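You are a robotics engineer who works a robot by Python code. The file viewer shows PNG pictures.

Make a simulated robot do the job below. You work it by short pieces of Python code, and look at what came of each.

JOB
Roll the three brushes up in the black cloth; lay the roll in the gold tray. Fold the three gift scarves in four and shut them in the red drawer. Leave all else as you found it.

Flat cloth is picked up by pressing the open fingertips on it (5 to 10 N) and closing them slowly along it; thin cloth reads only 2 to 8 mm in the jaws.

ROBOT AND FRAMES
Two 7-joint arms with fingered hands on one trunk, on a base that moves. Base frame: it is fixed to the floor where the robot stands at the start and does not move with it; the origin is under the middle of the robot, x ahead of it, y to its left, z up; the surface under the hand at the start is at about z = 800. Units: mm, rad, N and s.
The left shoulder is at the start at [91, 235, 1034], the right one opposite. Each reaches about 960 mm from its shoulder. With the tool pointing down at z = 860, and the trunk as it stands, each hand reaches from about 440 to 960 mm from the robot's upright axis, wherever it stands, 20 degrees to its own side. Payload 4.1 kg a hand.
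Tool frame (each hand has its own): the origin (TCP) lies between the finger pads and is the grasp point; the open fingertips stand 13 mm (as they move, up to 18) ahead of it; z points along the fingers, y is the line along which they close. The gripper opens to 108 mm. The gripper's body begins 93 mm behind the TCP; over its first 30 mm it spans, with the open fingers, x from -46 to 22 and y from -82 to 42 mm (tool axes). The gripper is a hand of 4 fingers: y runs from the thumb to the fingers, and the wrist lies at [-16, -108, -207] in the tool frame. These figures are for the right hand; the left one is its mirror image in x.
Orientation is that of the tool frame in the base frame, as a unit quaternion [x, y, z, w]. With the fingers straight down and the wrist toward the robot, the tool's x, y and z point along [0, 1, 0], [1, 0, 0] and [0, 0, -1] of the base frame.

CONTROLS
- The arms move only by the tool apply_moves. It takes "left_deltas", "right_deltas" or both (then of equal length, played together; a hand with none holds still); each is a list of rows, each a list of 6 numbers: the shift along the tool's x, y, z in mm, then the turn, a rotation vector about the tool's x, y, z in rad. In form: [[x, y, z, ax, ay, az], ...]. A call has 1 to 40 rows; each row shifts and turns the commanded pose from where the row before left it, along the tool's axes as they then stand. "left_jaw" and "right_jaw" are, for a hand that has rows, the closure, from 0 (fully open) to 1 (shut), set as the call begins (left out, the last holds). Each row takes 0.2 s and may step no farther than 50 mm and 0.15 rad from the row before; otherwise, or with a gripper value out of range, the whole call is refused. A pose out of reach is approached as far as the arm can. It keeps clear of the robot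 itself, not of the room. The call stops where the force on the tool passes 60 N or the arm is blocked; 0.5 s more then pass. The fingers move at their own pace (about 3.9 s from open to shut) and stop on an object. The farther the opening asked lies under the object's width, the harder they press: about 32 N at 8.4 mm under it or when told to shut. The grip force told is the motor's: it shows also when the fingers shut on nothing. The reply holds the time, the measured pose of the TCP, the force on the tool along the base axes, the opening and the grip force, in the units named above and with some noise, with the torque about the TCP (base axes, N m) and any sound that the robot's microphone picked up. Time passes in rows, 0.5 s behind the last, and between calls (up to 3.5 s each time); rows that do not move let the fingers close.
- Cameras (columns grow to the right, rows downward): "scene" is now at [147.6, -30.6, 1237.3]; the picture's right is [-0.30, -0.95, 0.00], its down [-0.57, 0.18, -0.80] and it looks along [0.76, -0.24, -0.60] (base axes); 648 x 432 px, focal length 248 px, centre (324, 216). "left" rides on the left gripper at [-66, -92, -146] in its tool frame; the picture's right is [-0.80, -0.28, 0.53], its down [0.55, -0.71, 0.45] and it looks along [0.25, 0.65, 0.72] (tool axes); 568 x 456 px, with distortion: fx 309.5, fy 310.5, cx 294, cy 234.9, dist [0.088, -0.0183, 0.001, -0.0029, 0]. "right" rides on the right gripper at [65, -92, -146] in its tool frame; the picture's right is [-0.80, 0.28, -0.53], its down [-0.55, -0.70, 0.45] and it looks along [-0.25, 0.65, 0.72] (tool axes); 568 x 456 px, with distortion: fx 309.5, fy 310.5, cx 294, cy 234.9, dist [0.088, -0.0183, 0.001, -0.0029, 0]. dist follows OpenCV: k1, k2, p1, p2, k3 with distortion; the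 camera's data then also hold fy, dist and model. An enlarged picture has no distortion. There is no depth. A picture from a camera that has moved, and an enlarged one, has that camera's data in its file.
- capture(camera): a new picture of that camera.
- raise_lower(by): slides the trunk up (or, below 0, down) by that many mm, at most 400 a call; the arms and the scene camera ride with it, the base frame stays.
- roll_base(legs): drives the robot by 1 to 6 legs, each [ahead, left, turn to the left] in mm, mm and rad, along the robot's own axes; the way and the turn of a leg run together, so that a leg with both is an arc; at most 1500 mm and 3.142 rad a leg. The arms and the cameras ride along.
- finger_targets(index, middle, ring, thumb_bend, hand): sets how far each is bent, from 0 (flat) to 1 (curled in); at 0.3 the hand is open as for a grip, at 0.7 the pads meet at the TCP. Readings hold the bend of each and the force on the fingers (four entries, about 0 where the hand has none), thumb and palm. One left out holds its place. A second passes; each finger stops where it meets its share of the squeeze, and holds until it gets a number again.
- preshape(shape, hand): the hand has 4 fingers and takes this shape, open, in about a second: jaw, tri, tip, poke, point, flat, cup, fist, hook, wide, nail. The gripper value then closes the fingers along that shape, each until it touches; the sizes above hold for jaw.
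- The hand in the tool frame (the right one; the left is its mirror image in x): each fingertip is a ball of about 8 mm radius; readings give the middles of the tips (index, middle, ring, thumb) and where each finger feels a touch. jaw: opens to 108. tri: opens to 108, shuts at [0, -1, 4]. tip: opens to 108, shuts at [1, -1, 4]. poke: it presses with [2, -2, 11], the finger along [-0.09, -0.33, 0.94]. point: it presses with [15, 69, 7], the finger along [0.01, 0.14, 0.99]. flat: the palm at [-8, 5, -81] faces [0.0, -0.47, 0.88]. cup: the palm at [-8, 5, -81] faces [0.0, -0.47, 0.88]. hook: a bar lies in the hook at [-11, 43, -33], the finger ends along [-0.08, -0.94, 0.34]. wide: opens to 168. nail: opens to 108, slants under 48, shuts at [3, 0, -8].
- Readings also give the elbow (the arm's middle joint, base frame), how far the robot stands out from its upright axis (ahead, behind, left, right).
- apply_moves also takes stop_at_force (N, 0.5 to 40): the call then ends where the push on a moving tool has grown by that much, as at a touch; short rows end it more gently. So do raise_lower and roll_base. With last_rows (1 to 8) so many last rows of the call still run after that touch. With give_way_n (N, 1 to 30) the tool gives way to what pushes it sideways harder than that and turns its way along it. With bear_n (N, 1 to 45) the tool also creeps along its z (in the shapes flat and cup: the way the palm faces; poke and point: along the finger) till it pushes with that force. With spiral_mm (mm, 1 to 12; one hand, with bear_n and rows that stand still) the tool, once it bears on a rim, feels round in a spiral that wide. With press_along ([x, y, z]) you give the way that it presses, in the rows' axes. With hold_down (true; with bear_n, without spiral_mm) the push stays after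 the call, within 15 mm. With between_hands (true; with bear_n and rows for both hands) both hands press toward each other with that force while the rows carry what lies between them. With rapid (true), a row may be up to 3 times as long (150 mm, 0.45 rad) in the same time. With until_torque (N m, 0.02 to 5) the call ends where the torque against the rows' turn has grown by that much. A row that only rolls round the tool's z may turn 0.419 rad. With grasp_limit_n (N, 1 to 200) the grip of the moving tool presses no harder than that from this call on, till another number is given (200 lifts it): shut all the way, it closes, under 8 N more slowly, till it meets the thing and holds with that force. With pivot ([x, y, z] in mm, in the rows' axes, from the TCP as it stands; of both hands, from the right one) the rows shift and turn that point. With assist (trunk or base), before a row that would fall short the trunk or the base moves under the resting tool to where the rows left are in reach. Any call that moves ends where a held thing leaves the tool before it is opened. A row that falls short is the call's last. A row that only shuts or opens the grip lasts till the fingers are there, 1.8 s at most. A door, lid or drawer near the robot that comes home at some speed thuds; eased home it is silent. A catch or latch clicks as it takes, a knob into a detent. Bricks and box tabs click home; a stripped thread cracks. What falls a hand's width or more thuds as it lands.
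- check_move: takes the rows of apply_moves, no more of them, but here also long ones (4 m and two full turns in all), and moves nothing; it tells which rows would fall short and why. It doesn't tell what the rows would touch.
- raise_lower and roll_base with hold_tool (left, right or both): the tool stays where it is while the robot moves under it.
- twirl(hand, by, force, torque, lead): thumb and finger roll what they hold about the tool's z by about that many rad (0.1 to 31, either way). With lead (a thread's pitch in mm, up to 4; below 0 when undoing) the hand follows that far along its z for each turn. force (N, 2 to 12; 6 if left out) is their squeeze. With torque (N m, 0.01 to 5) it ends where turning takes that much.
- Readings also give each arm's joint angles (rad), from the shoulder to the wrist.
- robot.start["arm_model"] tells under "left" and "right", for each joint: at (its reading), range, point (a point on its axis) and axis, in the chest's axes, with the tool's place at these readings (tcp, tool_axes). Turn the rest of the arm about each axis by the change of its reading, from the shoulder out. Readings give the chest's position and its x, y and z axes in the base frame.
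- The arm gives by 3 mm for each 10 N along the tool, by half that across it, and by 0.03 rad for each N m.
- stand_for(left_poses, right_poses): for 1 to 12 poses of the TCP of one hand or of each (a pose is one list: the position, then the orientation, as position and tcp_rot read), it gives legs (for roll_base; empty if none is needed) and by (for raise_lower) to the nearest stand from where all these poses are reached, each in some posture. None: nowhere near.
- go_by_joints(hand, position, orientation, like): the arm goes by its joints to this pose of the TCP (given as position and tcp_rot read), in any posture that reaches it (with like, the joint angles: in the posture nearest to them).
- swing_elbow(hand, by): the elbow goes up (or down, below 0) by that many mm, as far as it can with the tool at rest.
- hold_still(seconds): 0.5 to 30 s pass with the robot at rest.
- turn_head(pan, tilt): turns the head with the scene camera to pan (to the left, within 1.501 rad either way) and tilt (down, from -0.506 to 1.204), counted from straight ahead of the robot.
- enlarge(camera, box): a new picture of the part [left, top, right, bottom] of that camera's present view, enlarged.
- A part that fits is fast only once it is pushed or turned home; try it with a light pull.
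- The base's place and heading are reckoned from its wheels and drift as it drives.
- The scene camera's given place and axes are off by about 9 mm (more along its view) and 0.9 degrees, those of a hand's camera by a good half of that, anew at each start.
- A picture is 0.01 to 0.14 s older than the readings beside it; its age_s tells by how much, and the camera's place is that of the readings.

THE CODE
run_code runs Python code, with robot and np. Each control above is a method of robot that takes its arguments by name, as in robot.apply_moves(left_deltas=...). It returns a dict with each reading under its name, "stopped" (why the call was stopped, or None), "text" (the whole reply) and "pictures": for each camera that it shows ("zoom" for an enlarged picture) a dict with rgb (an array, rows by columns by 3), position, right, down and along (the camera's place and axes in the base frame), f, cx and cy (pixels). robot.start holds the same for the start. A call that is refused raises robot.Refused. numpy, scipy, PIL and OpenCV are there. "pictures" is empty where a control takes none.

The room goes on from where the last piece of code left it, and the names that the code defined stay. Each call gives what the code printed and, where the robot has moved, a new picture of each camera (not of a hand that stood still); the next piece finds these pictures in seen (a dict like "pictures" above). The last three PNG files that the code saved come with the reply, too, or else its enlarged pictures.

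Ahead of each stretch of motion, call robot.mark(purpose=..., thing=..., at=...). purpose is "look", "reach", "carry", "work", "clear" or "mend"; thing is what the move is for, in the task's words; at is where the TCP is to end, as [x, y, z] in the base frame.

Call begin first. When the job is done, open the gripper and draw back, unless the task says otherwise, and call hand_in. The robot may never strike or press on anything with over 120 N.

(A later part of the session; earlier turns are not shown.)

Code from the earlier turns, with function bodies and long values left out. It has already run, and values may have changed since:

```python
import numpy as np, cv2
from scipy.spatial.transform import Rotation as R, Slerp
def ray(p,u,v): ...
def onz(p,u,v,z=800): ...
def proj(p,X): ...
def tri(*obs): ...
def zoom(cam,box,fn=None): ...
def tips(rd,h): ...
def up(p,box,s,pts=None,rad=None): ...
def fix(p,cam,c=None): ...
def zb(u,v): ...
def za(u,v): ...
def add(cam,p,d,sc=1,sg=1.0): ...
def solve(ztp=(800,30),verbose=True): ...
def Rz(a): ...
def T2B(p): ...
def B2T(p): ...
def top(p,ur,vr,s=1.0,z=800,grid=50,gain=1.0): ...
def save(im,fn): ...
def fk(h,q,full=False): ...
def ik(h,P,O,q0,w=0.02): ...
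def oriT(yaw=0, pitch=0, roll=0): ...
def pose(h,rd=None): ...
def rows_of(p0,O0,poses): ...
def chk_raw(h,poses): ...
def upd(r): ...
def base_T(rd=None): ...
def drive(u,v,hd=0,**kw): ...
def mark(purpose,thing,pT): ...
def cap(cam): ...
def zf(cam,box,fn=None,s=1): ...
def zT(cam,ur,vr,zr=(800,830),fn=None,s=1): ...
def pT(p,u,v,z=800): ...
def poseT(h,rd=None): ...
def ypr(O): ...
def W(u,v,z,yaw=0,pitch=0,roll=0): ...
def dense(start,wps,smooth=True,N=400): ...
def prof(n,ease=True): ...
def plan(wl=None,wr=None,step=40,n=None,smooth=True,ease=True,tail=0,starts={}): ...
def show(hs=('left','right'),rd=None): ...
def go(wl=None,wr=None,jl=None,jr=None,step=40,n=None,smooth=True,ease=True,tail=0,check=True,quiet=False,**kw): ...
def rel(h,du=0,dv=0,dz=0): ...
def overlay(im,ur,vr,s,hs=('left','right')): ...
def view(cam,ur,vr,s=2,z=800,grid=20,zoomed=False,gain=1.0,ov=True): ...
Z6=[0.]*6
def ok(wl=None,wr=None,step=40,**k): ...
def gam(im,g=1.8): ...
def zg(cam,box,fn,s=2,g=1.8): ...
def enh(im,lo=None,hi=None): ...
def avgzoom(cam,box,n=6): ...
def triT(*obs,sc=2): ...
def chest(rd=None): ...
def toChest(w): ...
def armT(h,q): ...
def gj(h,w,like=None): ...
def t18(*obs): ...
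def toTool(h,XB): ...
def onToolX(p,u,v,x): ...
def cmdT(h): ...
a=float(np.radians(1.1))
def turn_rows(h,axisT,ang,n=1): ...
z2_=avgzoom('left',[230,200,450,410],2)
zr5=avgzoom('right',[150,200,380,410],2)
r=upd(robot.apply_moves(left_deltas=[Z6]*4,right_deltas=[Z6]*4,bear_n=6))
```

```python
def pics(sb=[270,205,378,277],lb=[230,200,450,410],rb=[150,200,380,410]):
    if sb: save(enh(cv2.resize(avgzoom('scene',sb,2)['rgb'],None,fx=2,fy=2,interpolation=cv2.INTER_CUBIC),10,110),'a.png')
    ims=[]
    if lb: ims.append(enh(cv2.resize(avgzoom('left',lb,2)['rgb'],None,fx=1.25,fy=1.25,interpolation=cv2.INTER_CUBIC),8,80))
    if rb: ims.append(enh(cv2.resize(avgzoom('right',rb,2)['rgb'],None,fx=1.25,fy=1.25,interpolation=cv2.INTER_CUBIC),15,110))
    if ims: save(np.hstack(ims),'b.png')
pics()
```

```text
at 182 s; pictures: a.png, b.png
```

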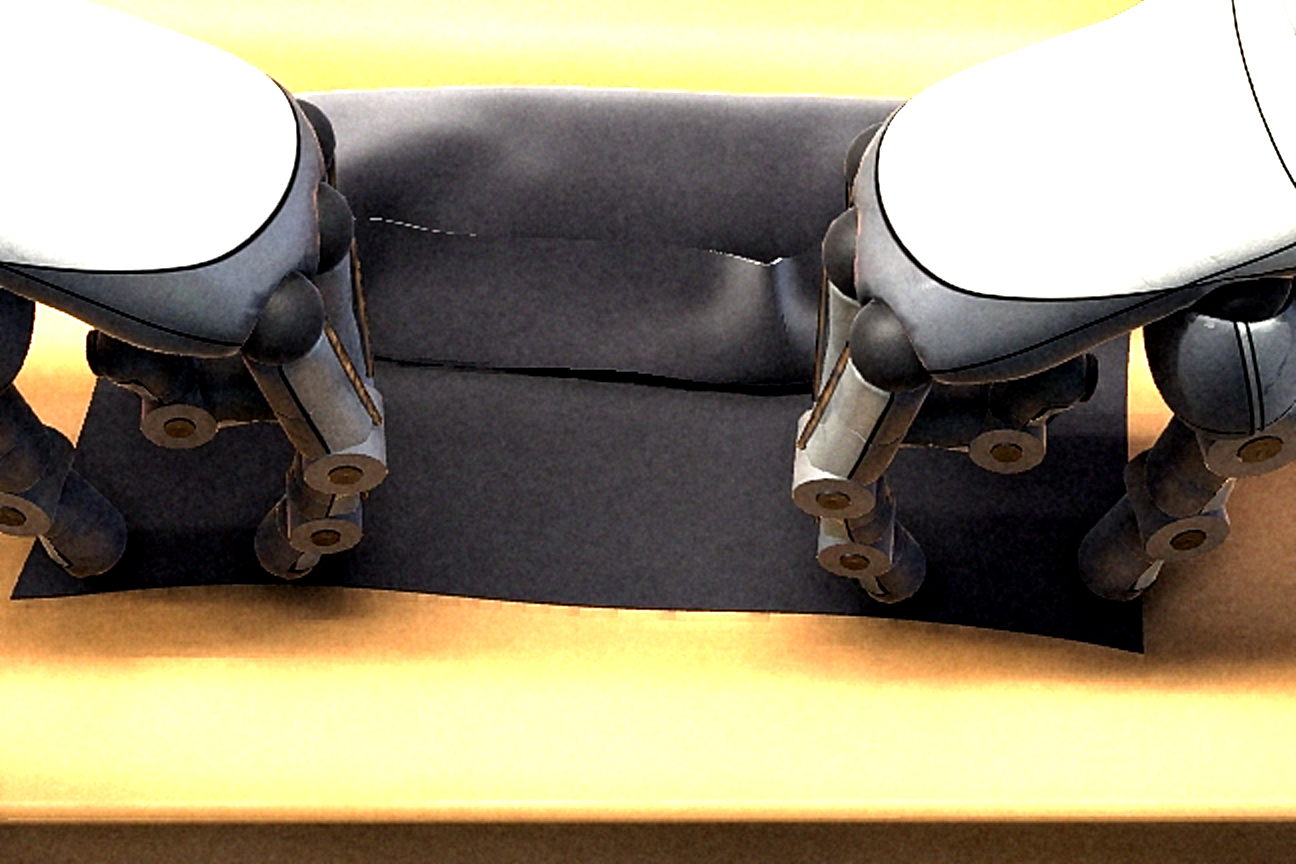

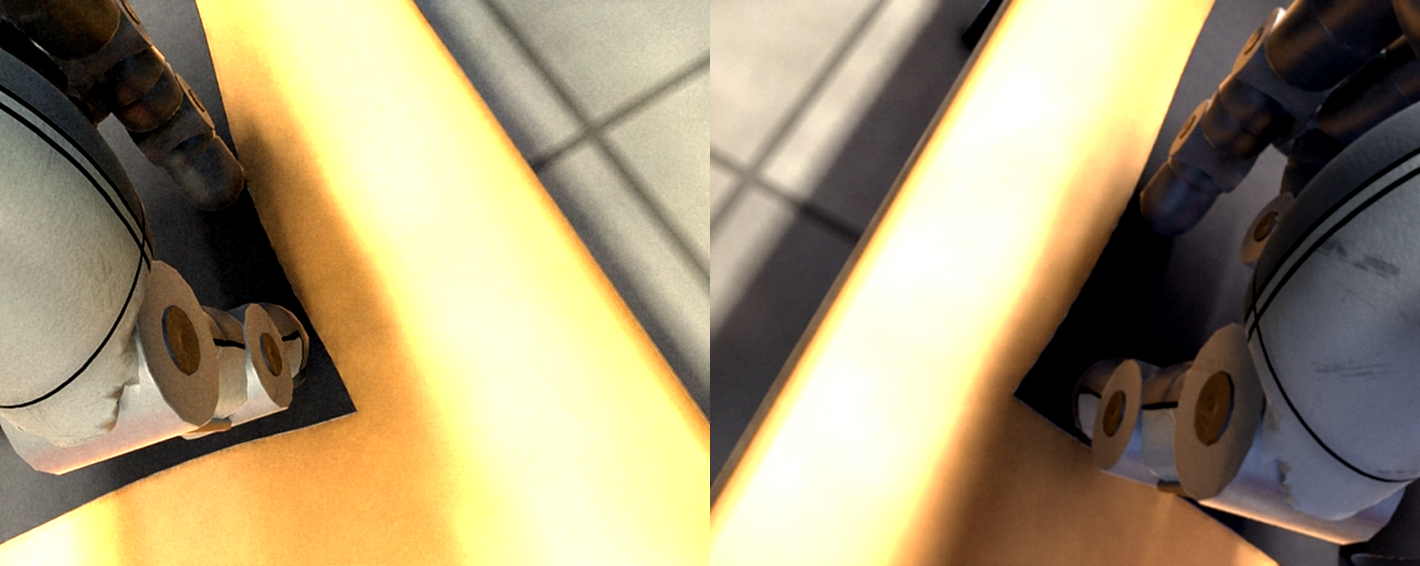

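```python
r=upd(robot.hold_still(seconds=0.5));show();print(r['left_fingertips'],r['right_fingertips'])
```

```text
left [540.1 287.6 812.4] ypr [-90.1   1.2  -0.4] F [-1.  -3.3  3.5] gap 32.1 grip 0.0 ff [0.1, 0.0, 0.0, 0.0, 1.8, 0.0] tipz [809.2 863.3 872.2 809.2]
right [535.6 112.4 814.5] ypr [90.3  0.9  0.2] F [-2.8  2.7  9.5] gap 32.6 grip 0.1 ff [0.0, 0.1, 0.0, 0.0, 1.8, 0.1] tipz [811.  865.3 874.8 810.9]
[[-0.5, 23.6, 3.7], [9.0, -3.7, -51.1], [26.6, -6.9, -60.1], [0.9, -21.9, 2.7]] [[0.1, 23.7, 3.9], [-9.0, -4.2, -50.9], [-27.2, -8.0, -60.5], [-1.4, -24.7, 3.2]]
at 183 s; pictures: scene, right, left
```

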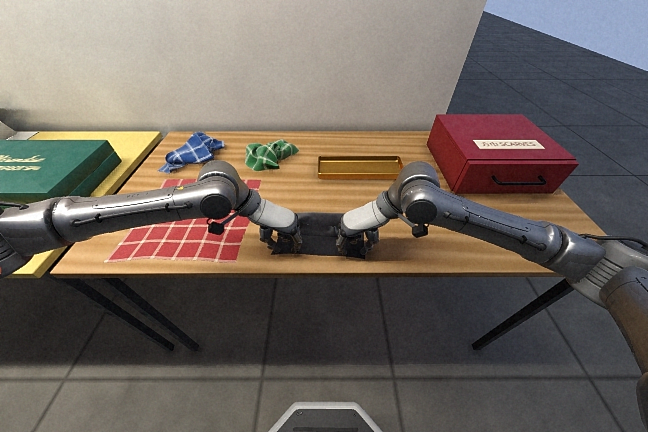

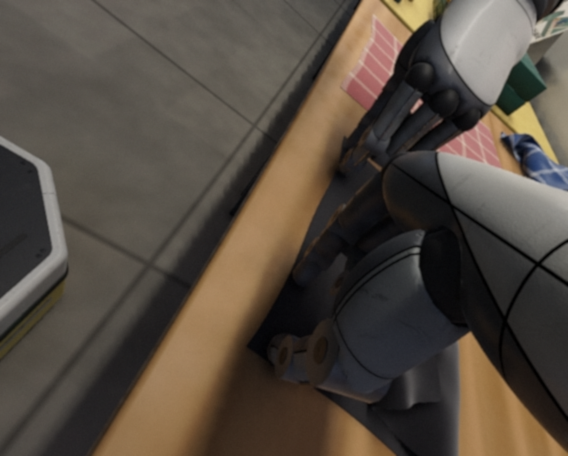

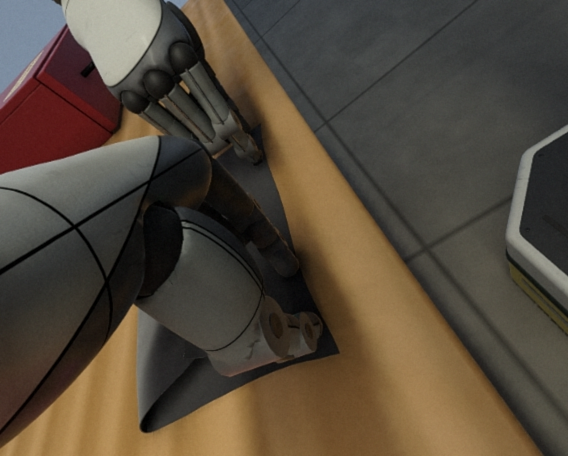

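```python
rows=[[0,2,0,0,0,0]]*5+[Z6]*3
r=upd(robot.apply_moves(left_deltas=rows,right_deltas=rows,bear_n=6,left_jaw=1,right_jaw=1,grasp_limit_n=25));show();print(r['left_fingertips'],r['right_fingertips'])
pics()
```

```text
left [540.9 278.7 813.9] ypr [-90.1   1.1  -0.4] F [ 0.7 -0.4  2.6] gap 0.0 grip 25.2 ff [0.0, 0.0, 0.1, 0.1, 0.0, 0.0] tipz [809.  864.9 874.5 809.2]
right [536.2 120.4 814.5] ypr [90.3  0.8  0.3] F [-1.9 -2.8  4.7] gap 32.8 grip 0.1 ff [0.1, 0.0, 0.0, 0.0, 0.0, 0.0] tipz [810.7 865.3 874.7 811.2]
[[-1.6, 5.7, 5.0], [9.0, -3.7, -51.1], [27.2, -7.0, -60.9], [-1.2, -9.1, 4.5]] [[0.8, 23.0, 4.1], [-9.0, -4.2, -50.9], [-27.2, -8.0, -60.5], [-1.1, -22.3, 3.0]]
at 185 s; pictures: scene, right, left, a.png, b.png
```

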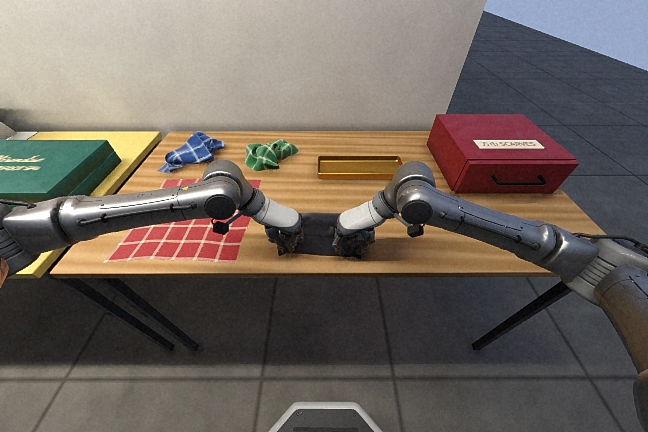

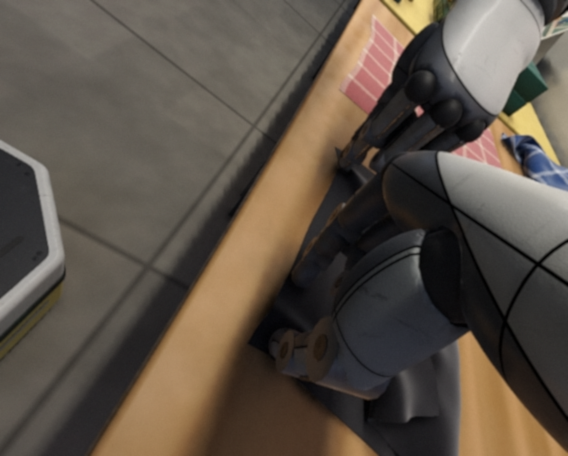

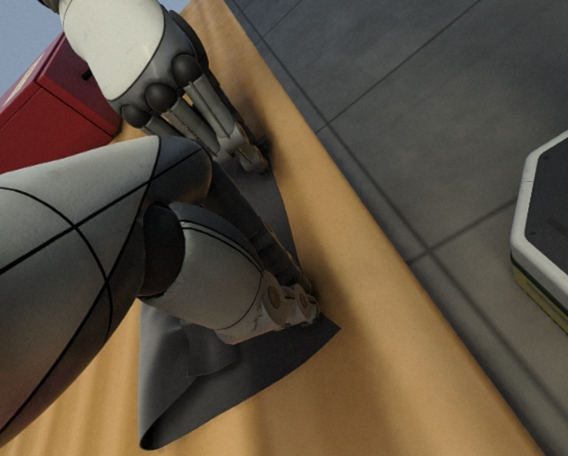

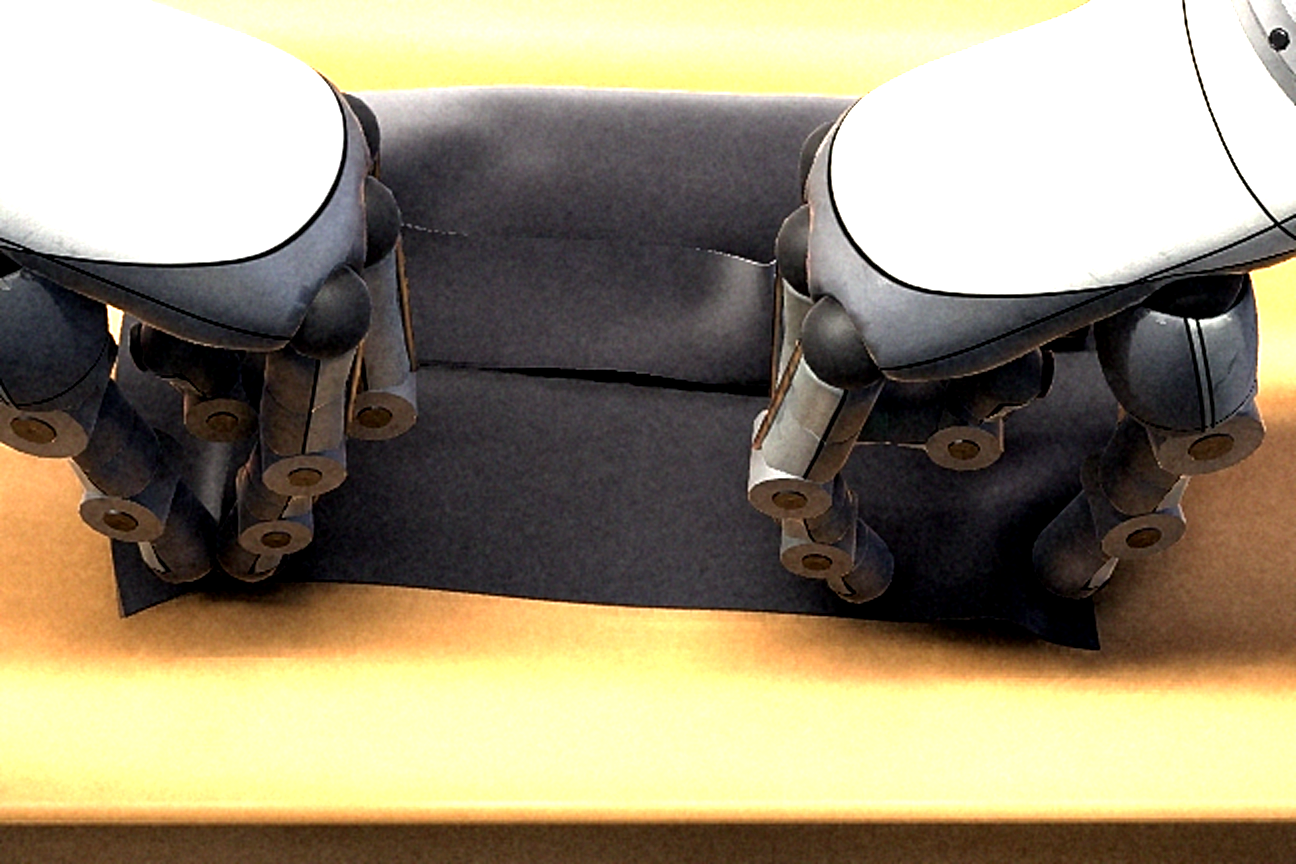

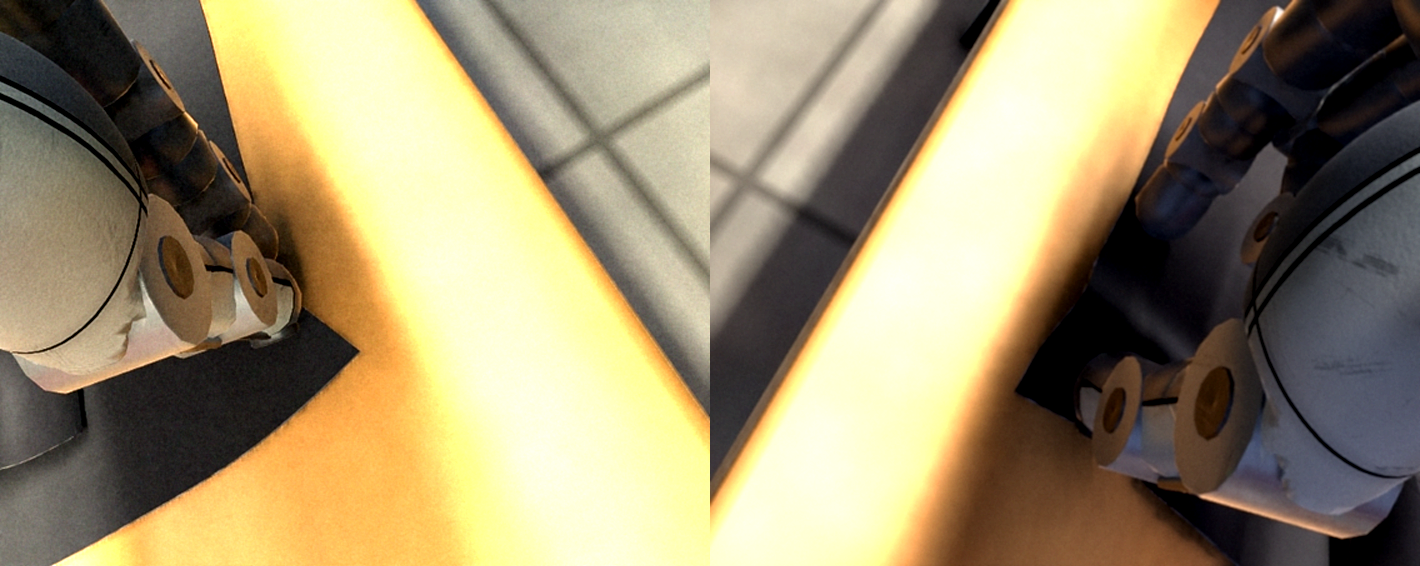

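```python
print([l for l in r['text'].split('\n') if not any(l.startswith(k) for k in ['left_','right_','chest','head','trunk','robot x','stands'])], r['right_bend'])
rows=[[0,1.2,0,0,0,0]]*5+[Z6]*3
r=upd(robot.apply_moves(right_deltas=rows,bear_n=6,right_jaw=1,grasp_limit_n=25));show();print(r['right_fingertips'])
pics(lb=None)
```

```text
['time: 184.7', "left joints allow a turn about the tool's z of: [3.142, -1.92]", "right joints allow a turn about the tool's z of: [1.745, -3.316]"] [0.58, 0.93, 0.95, 0.59]
left [540.5 278.1 813.7] ypr [-90.1   1.1  -0.4] F [-0.2 -1.6  3.9] gap 0.0 grip 25.3 ff [0.0, 0.0, 0.0, 0.2, 1.7, 0.1] tipz [809.1 876.4 884.6 808.6]
right [535.9 126.5 814.5] ypr [90.3  0.6  0.3] F [-1.1 -3.9  3.9] gap 32.3 grip 0.0 ff [0.1, 0.1, 0.1, 0.1, 0.0, 0.1] tipz [810.7 865.3 874.8 811.2]
[[0.8, 23.0, 4.1], [-9.0, -4.2, -50.9], [-27.2, -8.0, -60.5], [-1.1, -22.3, 3.0]]
at 188 s; pictures: scene, right, a.png, b.png
```

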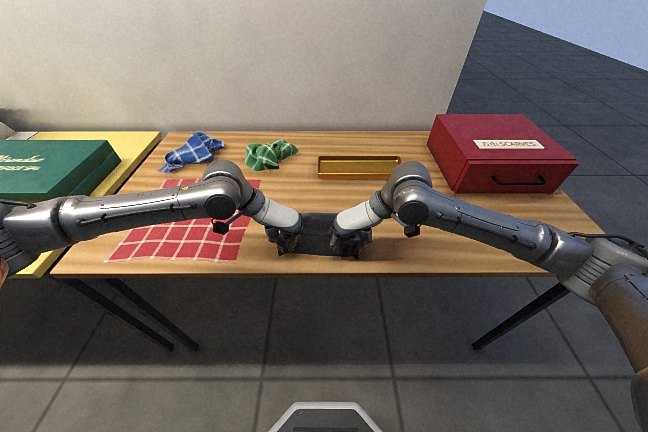

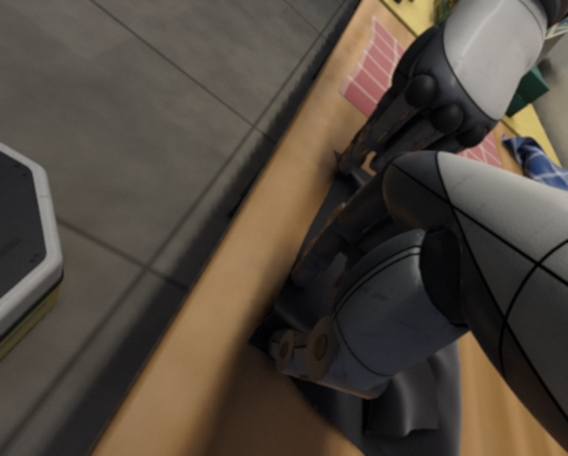

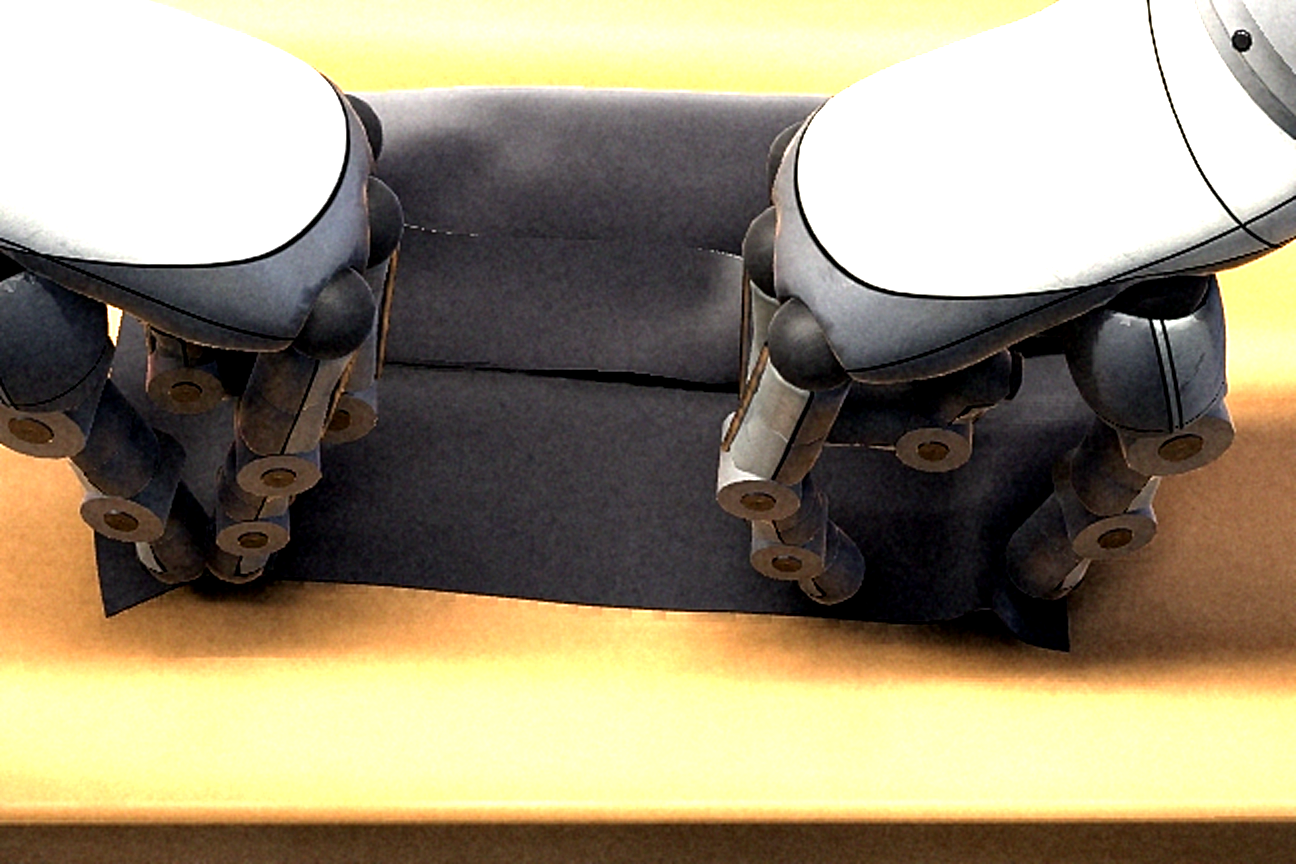

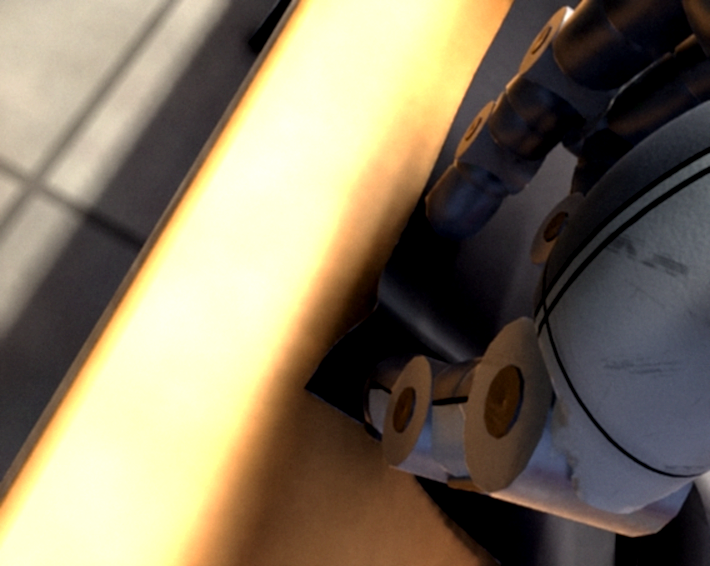

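```python
rows=[[0,-1.6,0.1,0,0,0]]*5+[Z6]*3
r=upd(robot.apply_moves(right_deltas=rows,right_jaw=1,grasp_limit_n=25));show();print(r['right_fingertips'])
pics(lb=None)
```

```text
left [540.5 278.4 813.7] ypr [-90.1   1.2  -0.4] F [-0.1 -1.7  4.1] gap 0.0 grip 25.4 ff [0.0, 0.1, 0.0, 0.0, 2.0, 0.0] tipz [809.1 876.4 884.6 808.6]
right [536.  118.5 814.7] ypr [90.1  0.8  0.3] F [-1.1 -0.4  5.4] gap 33.0 grip 0.0 ff [0.1, 0.0, 0.1, 0.0, 0.3, 0.0] tipz [810.9 865.5 874.9 811.5]
[[0.8, 23.0, 4.1], [-9.0, -4.2, -50.9], [-27.2, -8.0, -60.5], [-1.7, -24.6, 2.9]]
at 191 s; pictures: scene, right, a.png, b.png
```

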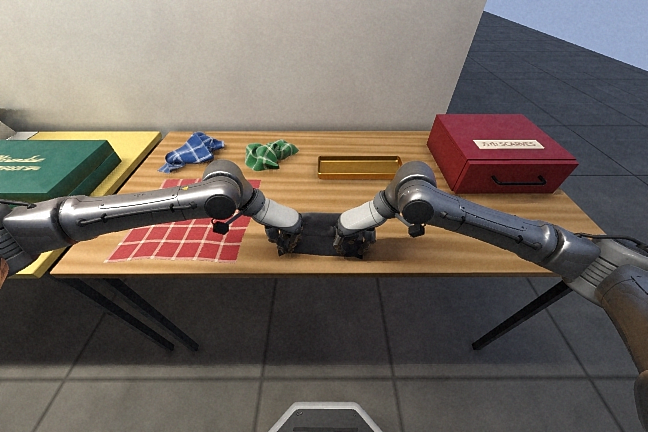

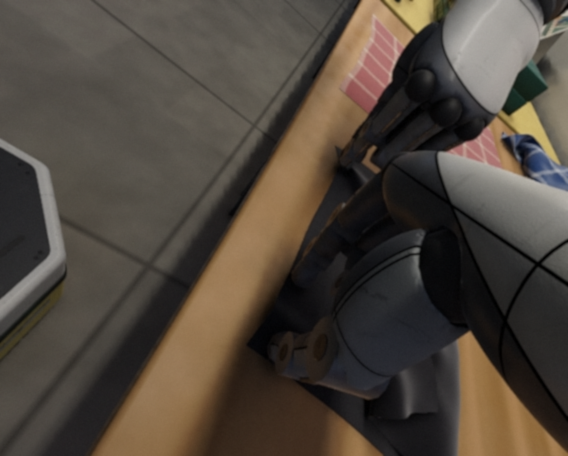

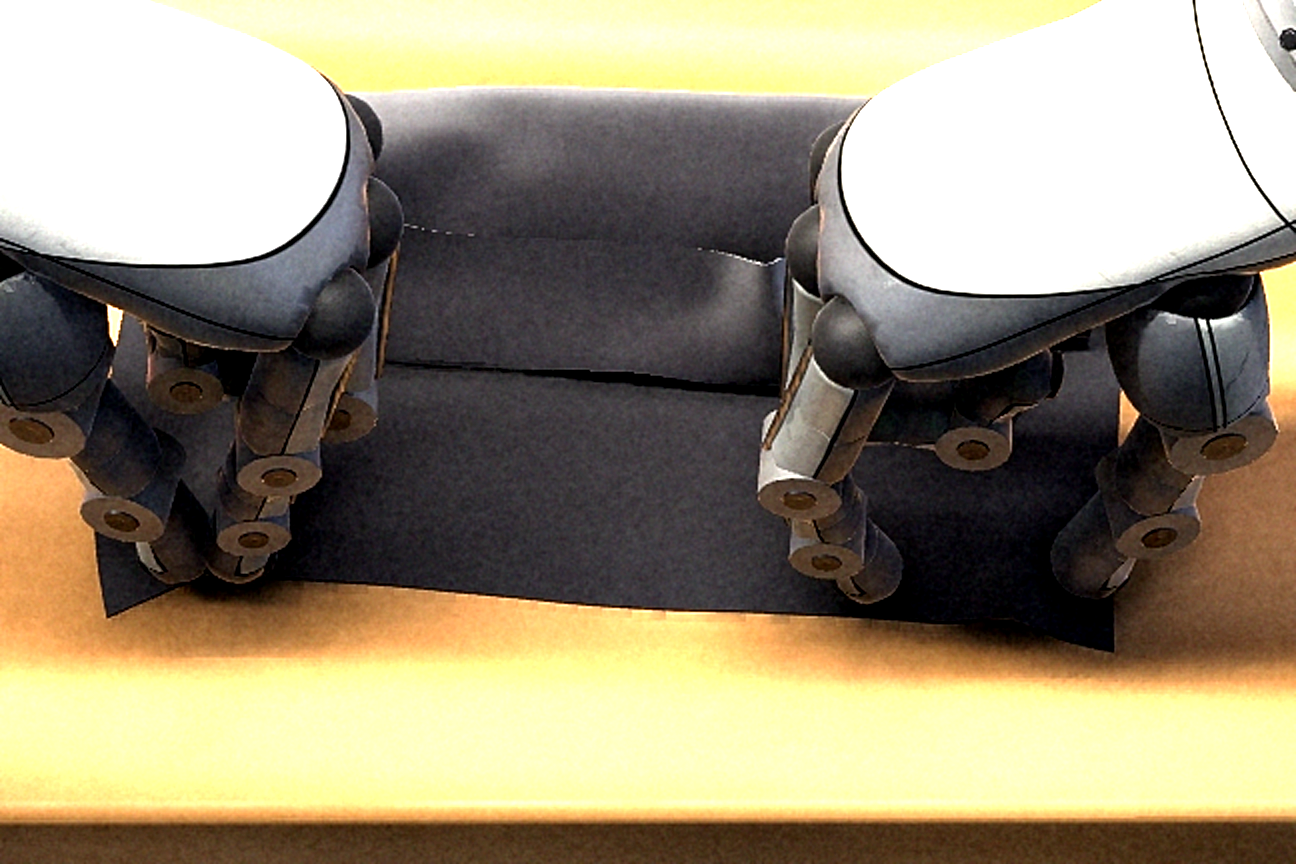

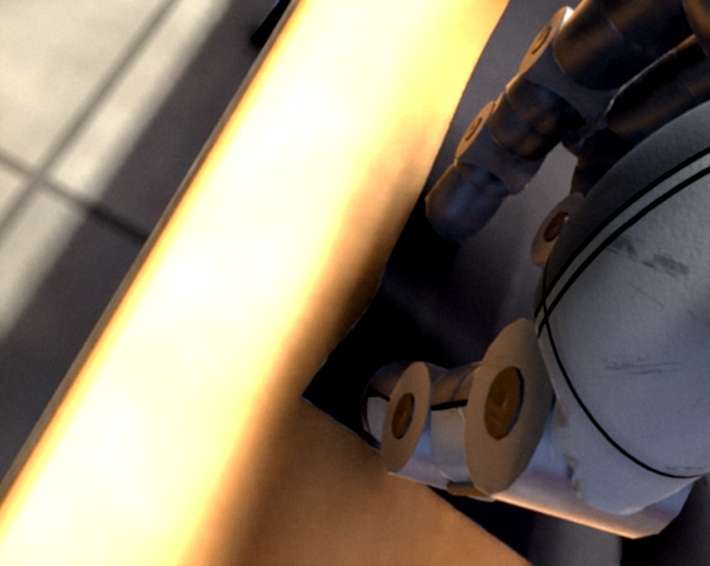

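```python
r=upd(robot.apply_moves(right_deltas=[[0,0,-3,0,0,0],Z6],right_jaw=.66));show(['right'])
r=upd(robot.apply_moves(right_deltas=[[0,0,1.3,0,0,0],[0,0,1.3,0,0,0],Z6]));show(['right'])
r=upd(robot.apply_moves(right_deltas=[[0,.6,0,0,0,0]]*5+[Z6]*4,right_jaw=1,grasp_limit_n=25));show(['right']);print(r['right_fingertips'])
pics(lb=None)
```

```text
right [535.7 117.9 815.2] ypr [90.1  0.9  0.4] F [-1.2 -1.3  0.2] gap 36.7 grip 0.0 ff [0.0, 0.0, 0.0, 0.0, 0.1, 0.0] tipz [811.6 866.  875.4 812.4]
right [536.2 117.6 814.5] ypr [90.1  0.6  0.3] F [-1.4 -1.7  2.5] gap 38.3 grip 0.1 ff [0.1, 0.0, 0.0, 0.1, 0.0, 0.1] tipz [810.8 865.3 874.8 811.8]
right [536.3 120.5 815. ] ypr [90.1  0.9  0.2] F [-1.8 -2.1  4.3] gap 0.0 grip 24.8 ff [0.1, 0.1, 0.0, 0.0, 0.1, 0.0] tipz [810.9 878.5 886.1 811. ]
[[1.9, 4.5, 4.2], [-8.4, -1.7, -63.6], [-27.4, -3.5, -71.3], [1.7, -10.2, 3.8]]
at 199 s; pictures: scene, right, a.png, b.png
```

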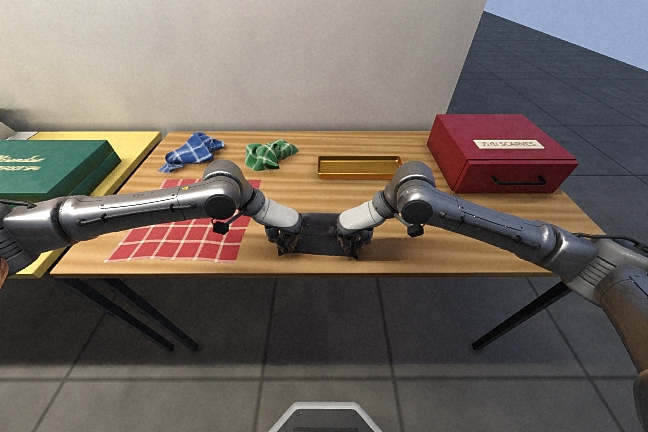

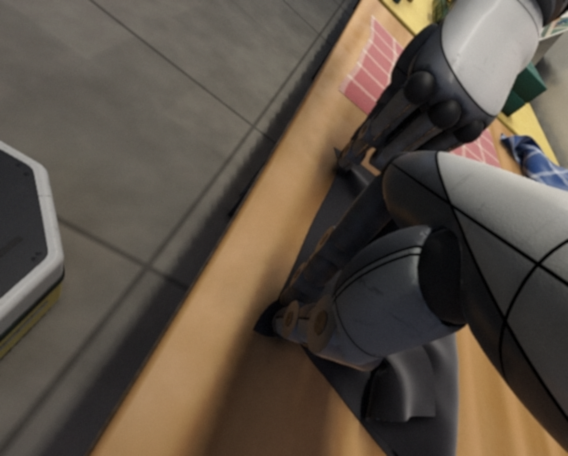

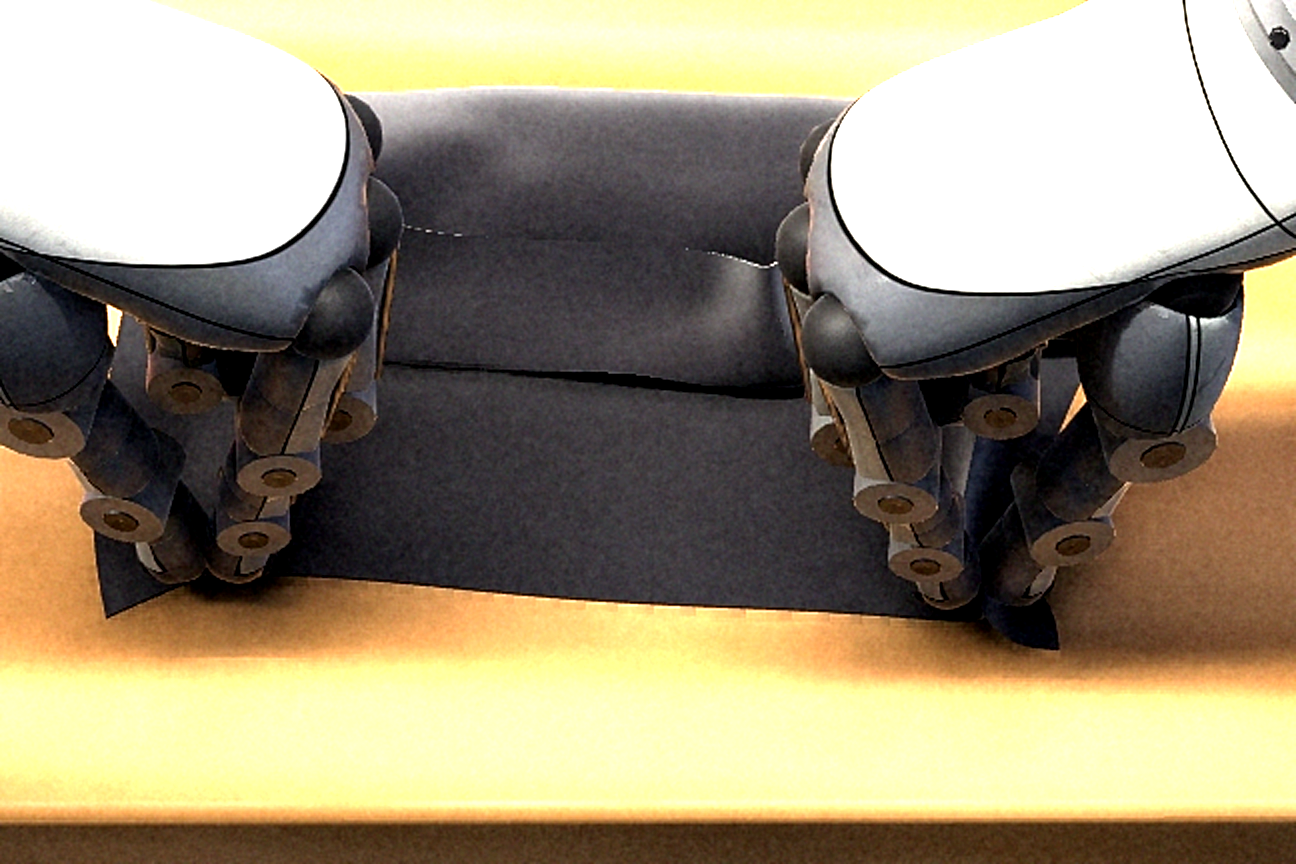

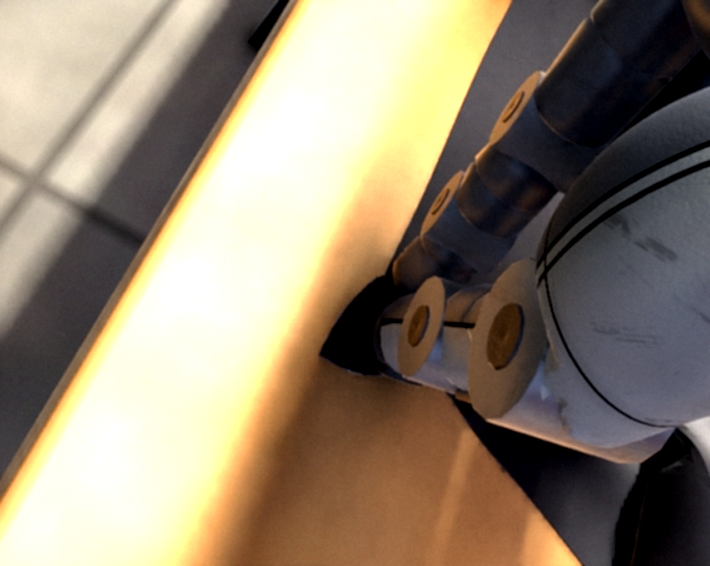

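```python
mark('work','black cloth',[650,120,878])
wl=[W(543,279,830,-90,1,0),W(556,279,853,-90,1,-3),W(582,279,876,-90,1,-10),W(614,279,884,-90,1,-18),W(646,279,876,-90,1,-25)]
wr=[W(539,120,830,90,1,0),W(553,120,854,90,1,3),W(581,120,879,90,1,10),W(614,120,888,90,1,18),W(648,120,880,90,1,25)]
for ro in (40,35,30,25):
    print(ro,ok(wl+[W(695,279,818,-90,1,-ro)],wr+[W(697,120,818,90,1,ro)]))
r=go(wl,wr,step=14)
pics([270,175,378,247],[200,150,480,456],[100,150,380,456])
```

```text
40 (False, 'left hand would fall short: row 9, 10 (row 9: the arm is stretched; short by 12.0 mm and 0.035 rad; the last pose is in reach with the trunk moved by -150.0 mm; with assist the robot looks for a place')
35 (False, 'left hand would fall short: row 10 (row 10: the arm is stretched; short by 8.0 mm and 0.017 rad; the last pose is in reach with the trunk moved by -50.0 mm; with assist the robot looks for a place fro')
30 (True, 'every row is in reach')
25 (True, 'every row is in reach')
left [646.4 279.  873.8] ypr [-90.3   1.  -25.1] F [ 0.4 -1.4 -1.1] gap 0.0 grip 3.3 ff [0.1, 0.0, 0.0, 0.0, 0.0, 0.0] tipz [871.7 919.2 918.1 870.3]
right [647.7 120.3 878.1] ypr [90.1  1.1 25.1] F [-2.6 -2.2  0.7] gap 0.0 grip 24.9 ff [0.1, 0.0, 0.0, 0.0, 0.1, 0.0] tipz [874.4 932.1 930.9 875.2]
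at 204 s; pictures: scene, right, left, a.png, b.png
```

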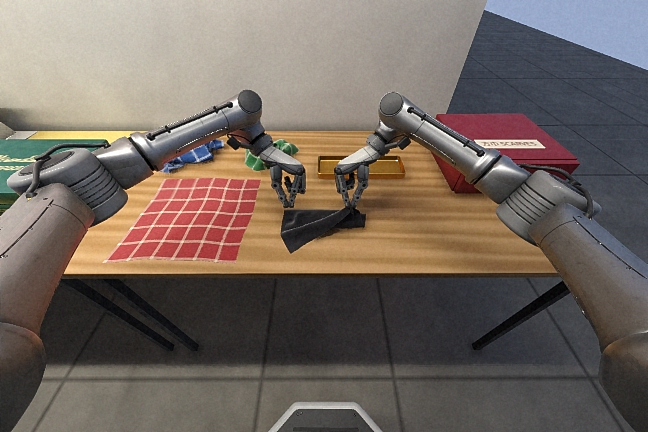

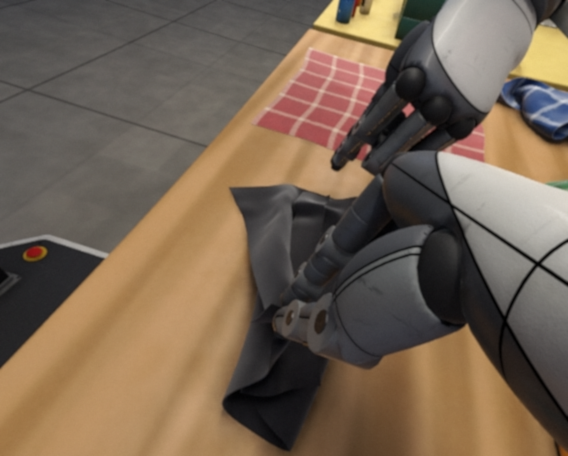

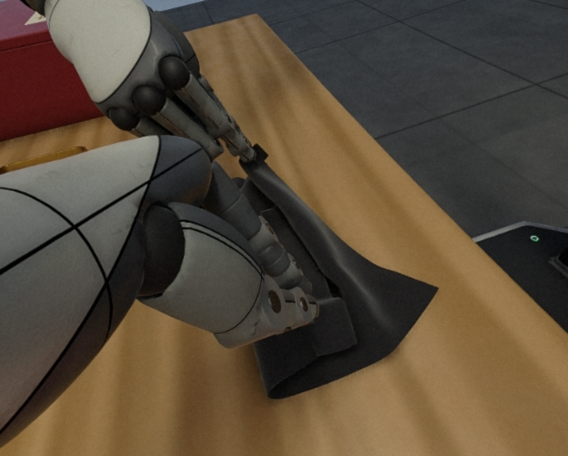

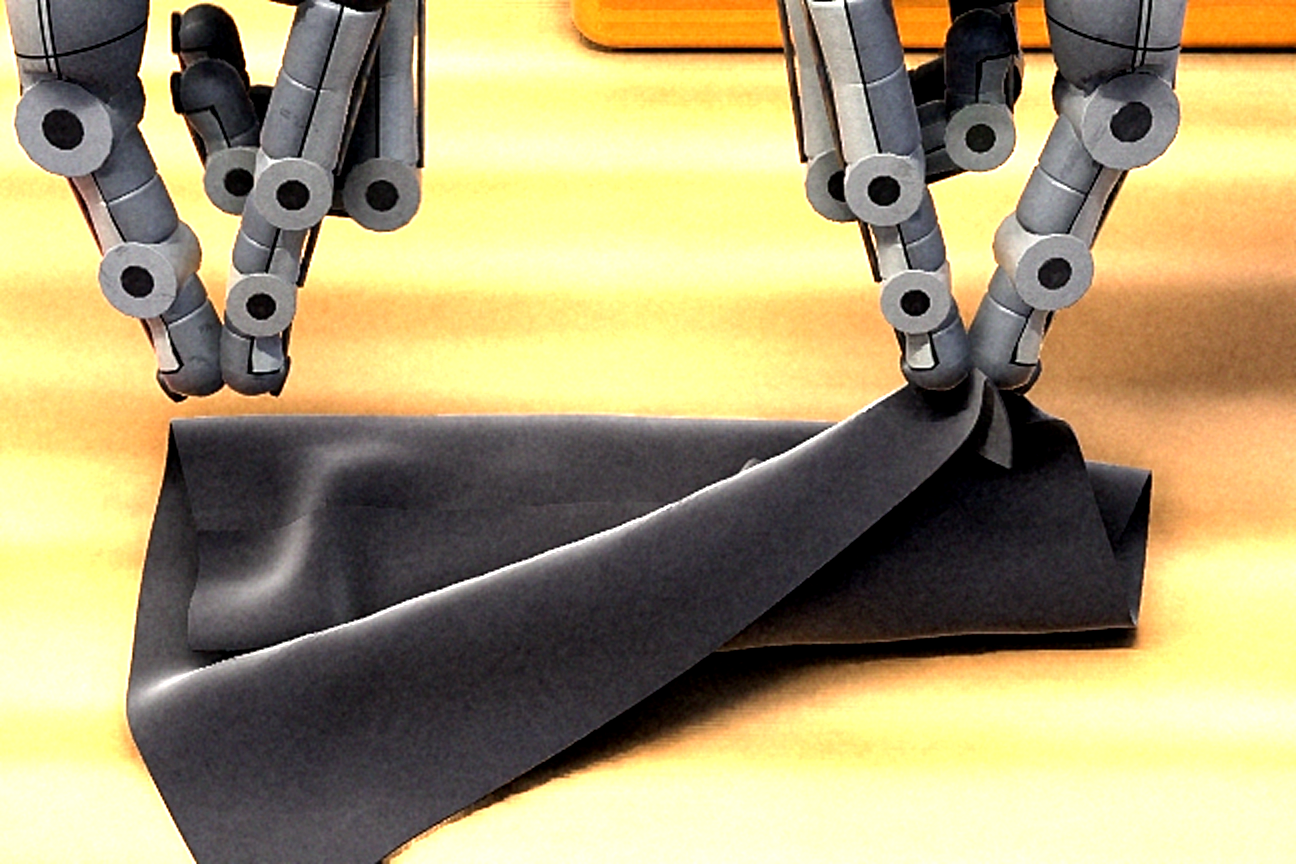

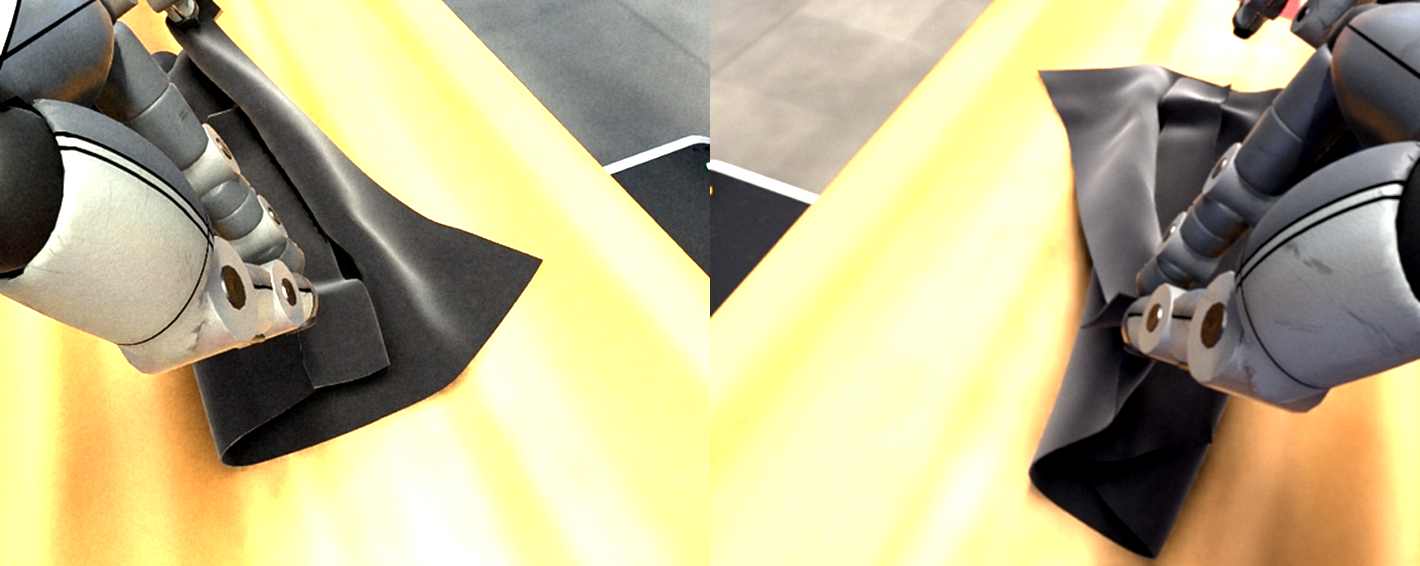

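```python
zs=avgzoom('scene',[265,195,385,275],3)
save(enh(top(zs,(490,730),(30,350),3,803,20),10,130),'a.png')
zl=avgzoom('left',[200,150,480,456],2)
save(enh(top(zl,(490,730),(130,350),3,803,20),8,100),'b.png')
```

```text
at 209 s; pictures: a.png, b.png
```

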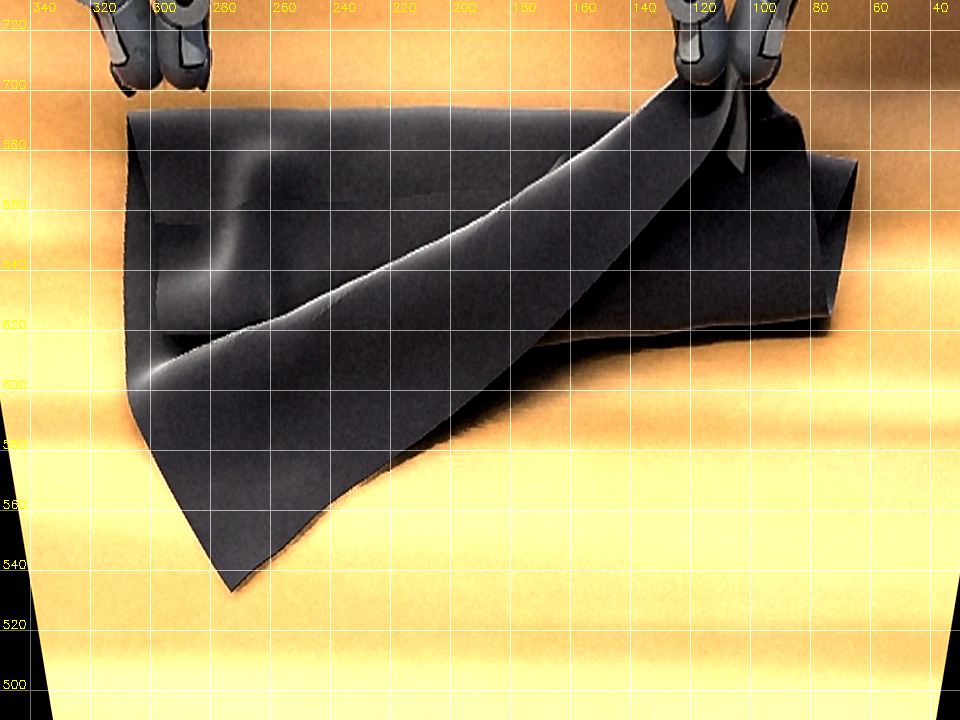

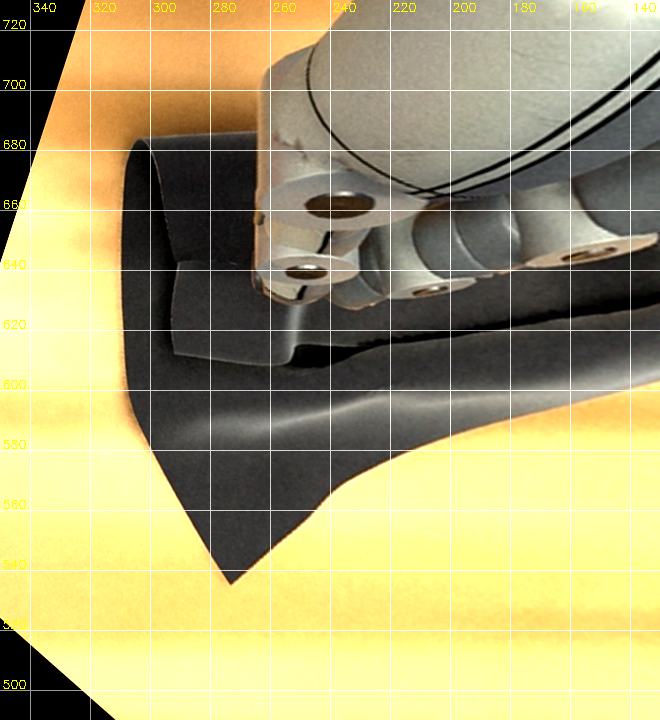

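```python
mark('mend','black cloth',[560,262,813])
upd(robot.preshape(shape='tri',hand='left'))
r=go([W(590,275,872,-70,0,-8),W(561,262,835,-49,0,0)],None,jl=.71,step=22,tail=3)
print(r['left_fingertips'])
save(view('left',(510,630),(200,330),5,802,10,True,gain=1.8),'a.png')
```

```text
left [561.  262.4 834.9] ypr [-49.1  -0.    0. ] F [ 0.6 -0.5  0. ] gap 31.5 grip 0.0 ff [0.0, 0.0, 0.0, 0.0, 0.0, 0.0] tipz [830.5 831.3 895.3 832. ]
[[-9.4, 23.0, 4.4], [9.2, 23.1, 3.6], [27.4, -7.3, -60.4], [2.2, -24.3, 2.9]]
at 214 s; pictures: scene, left, a.png
```

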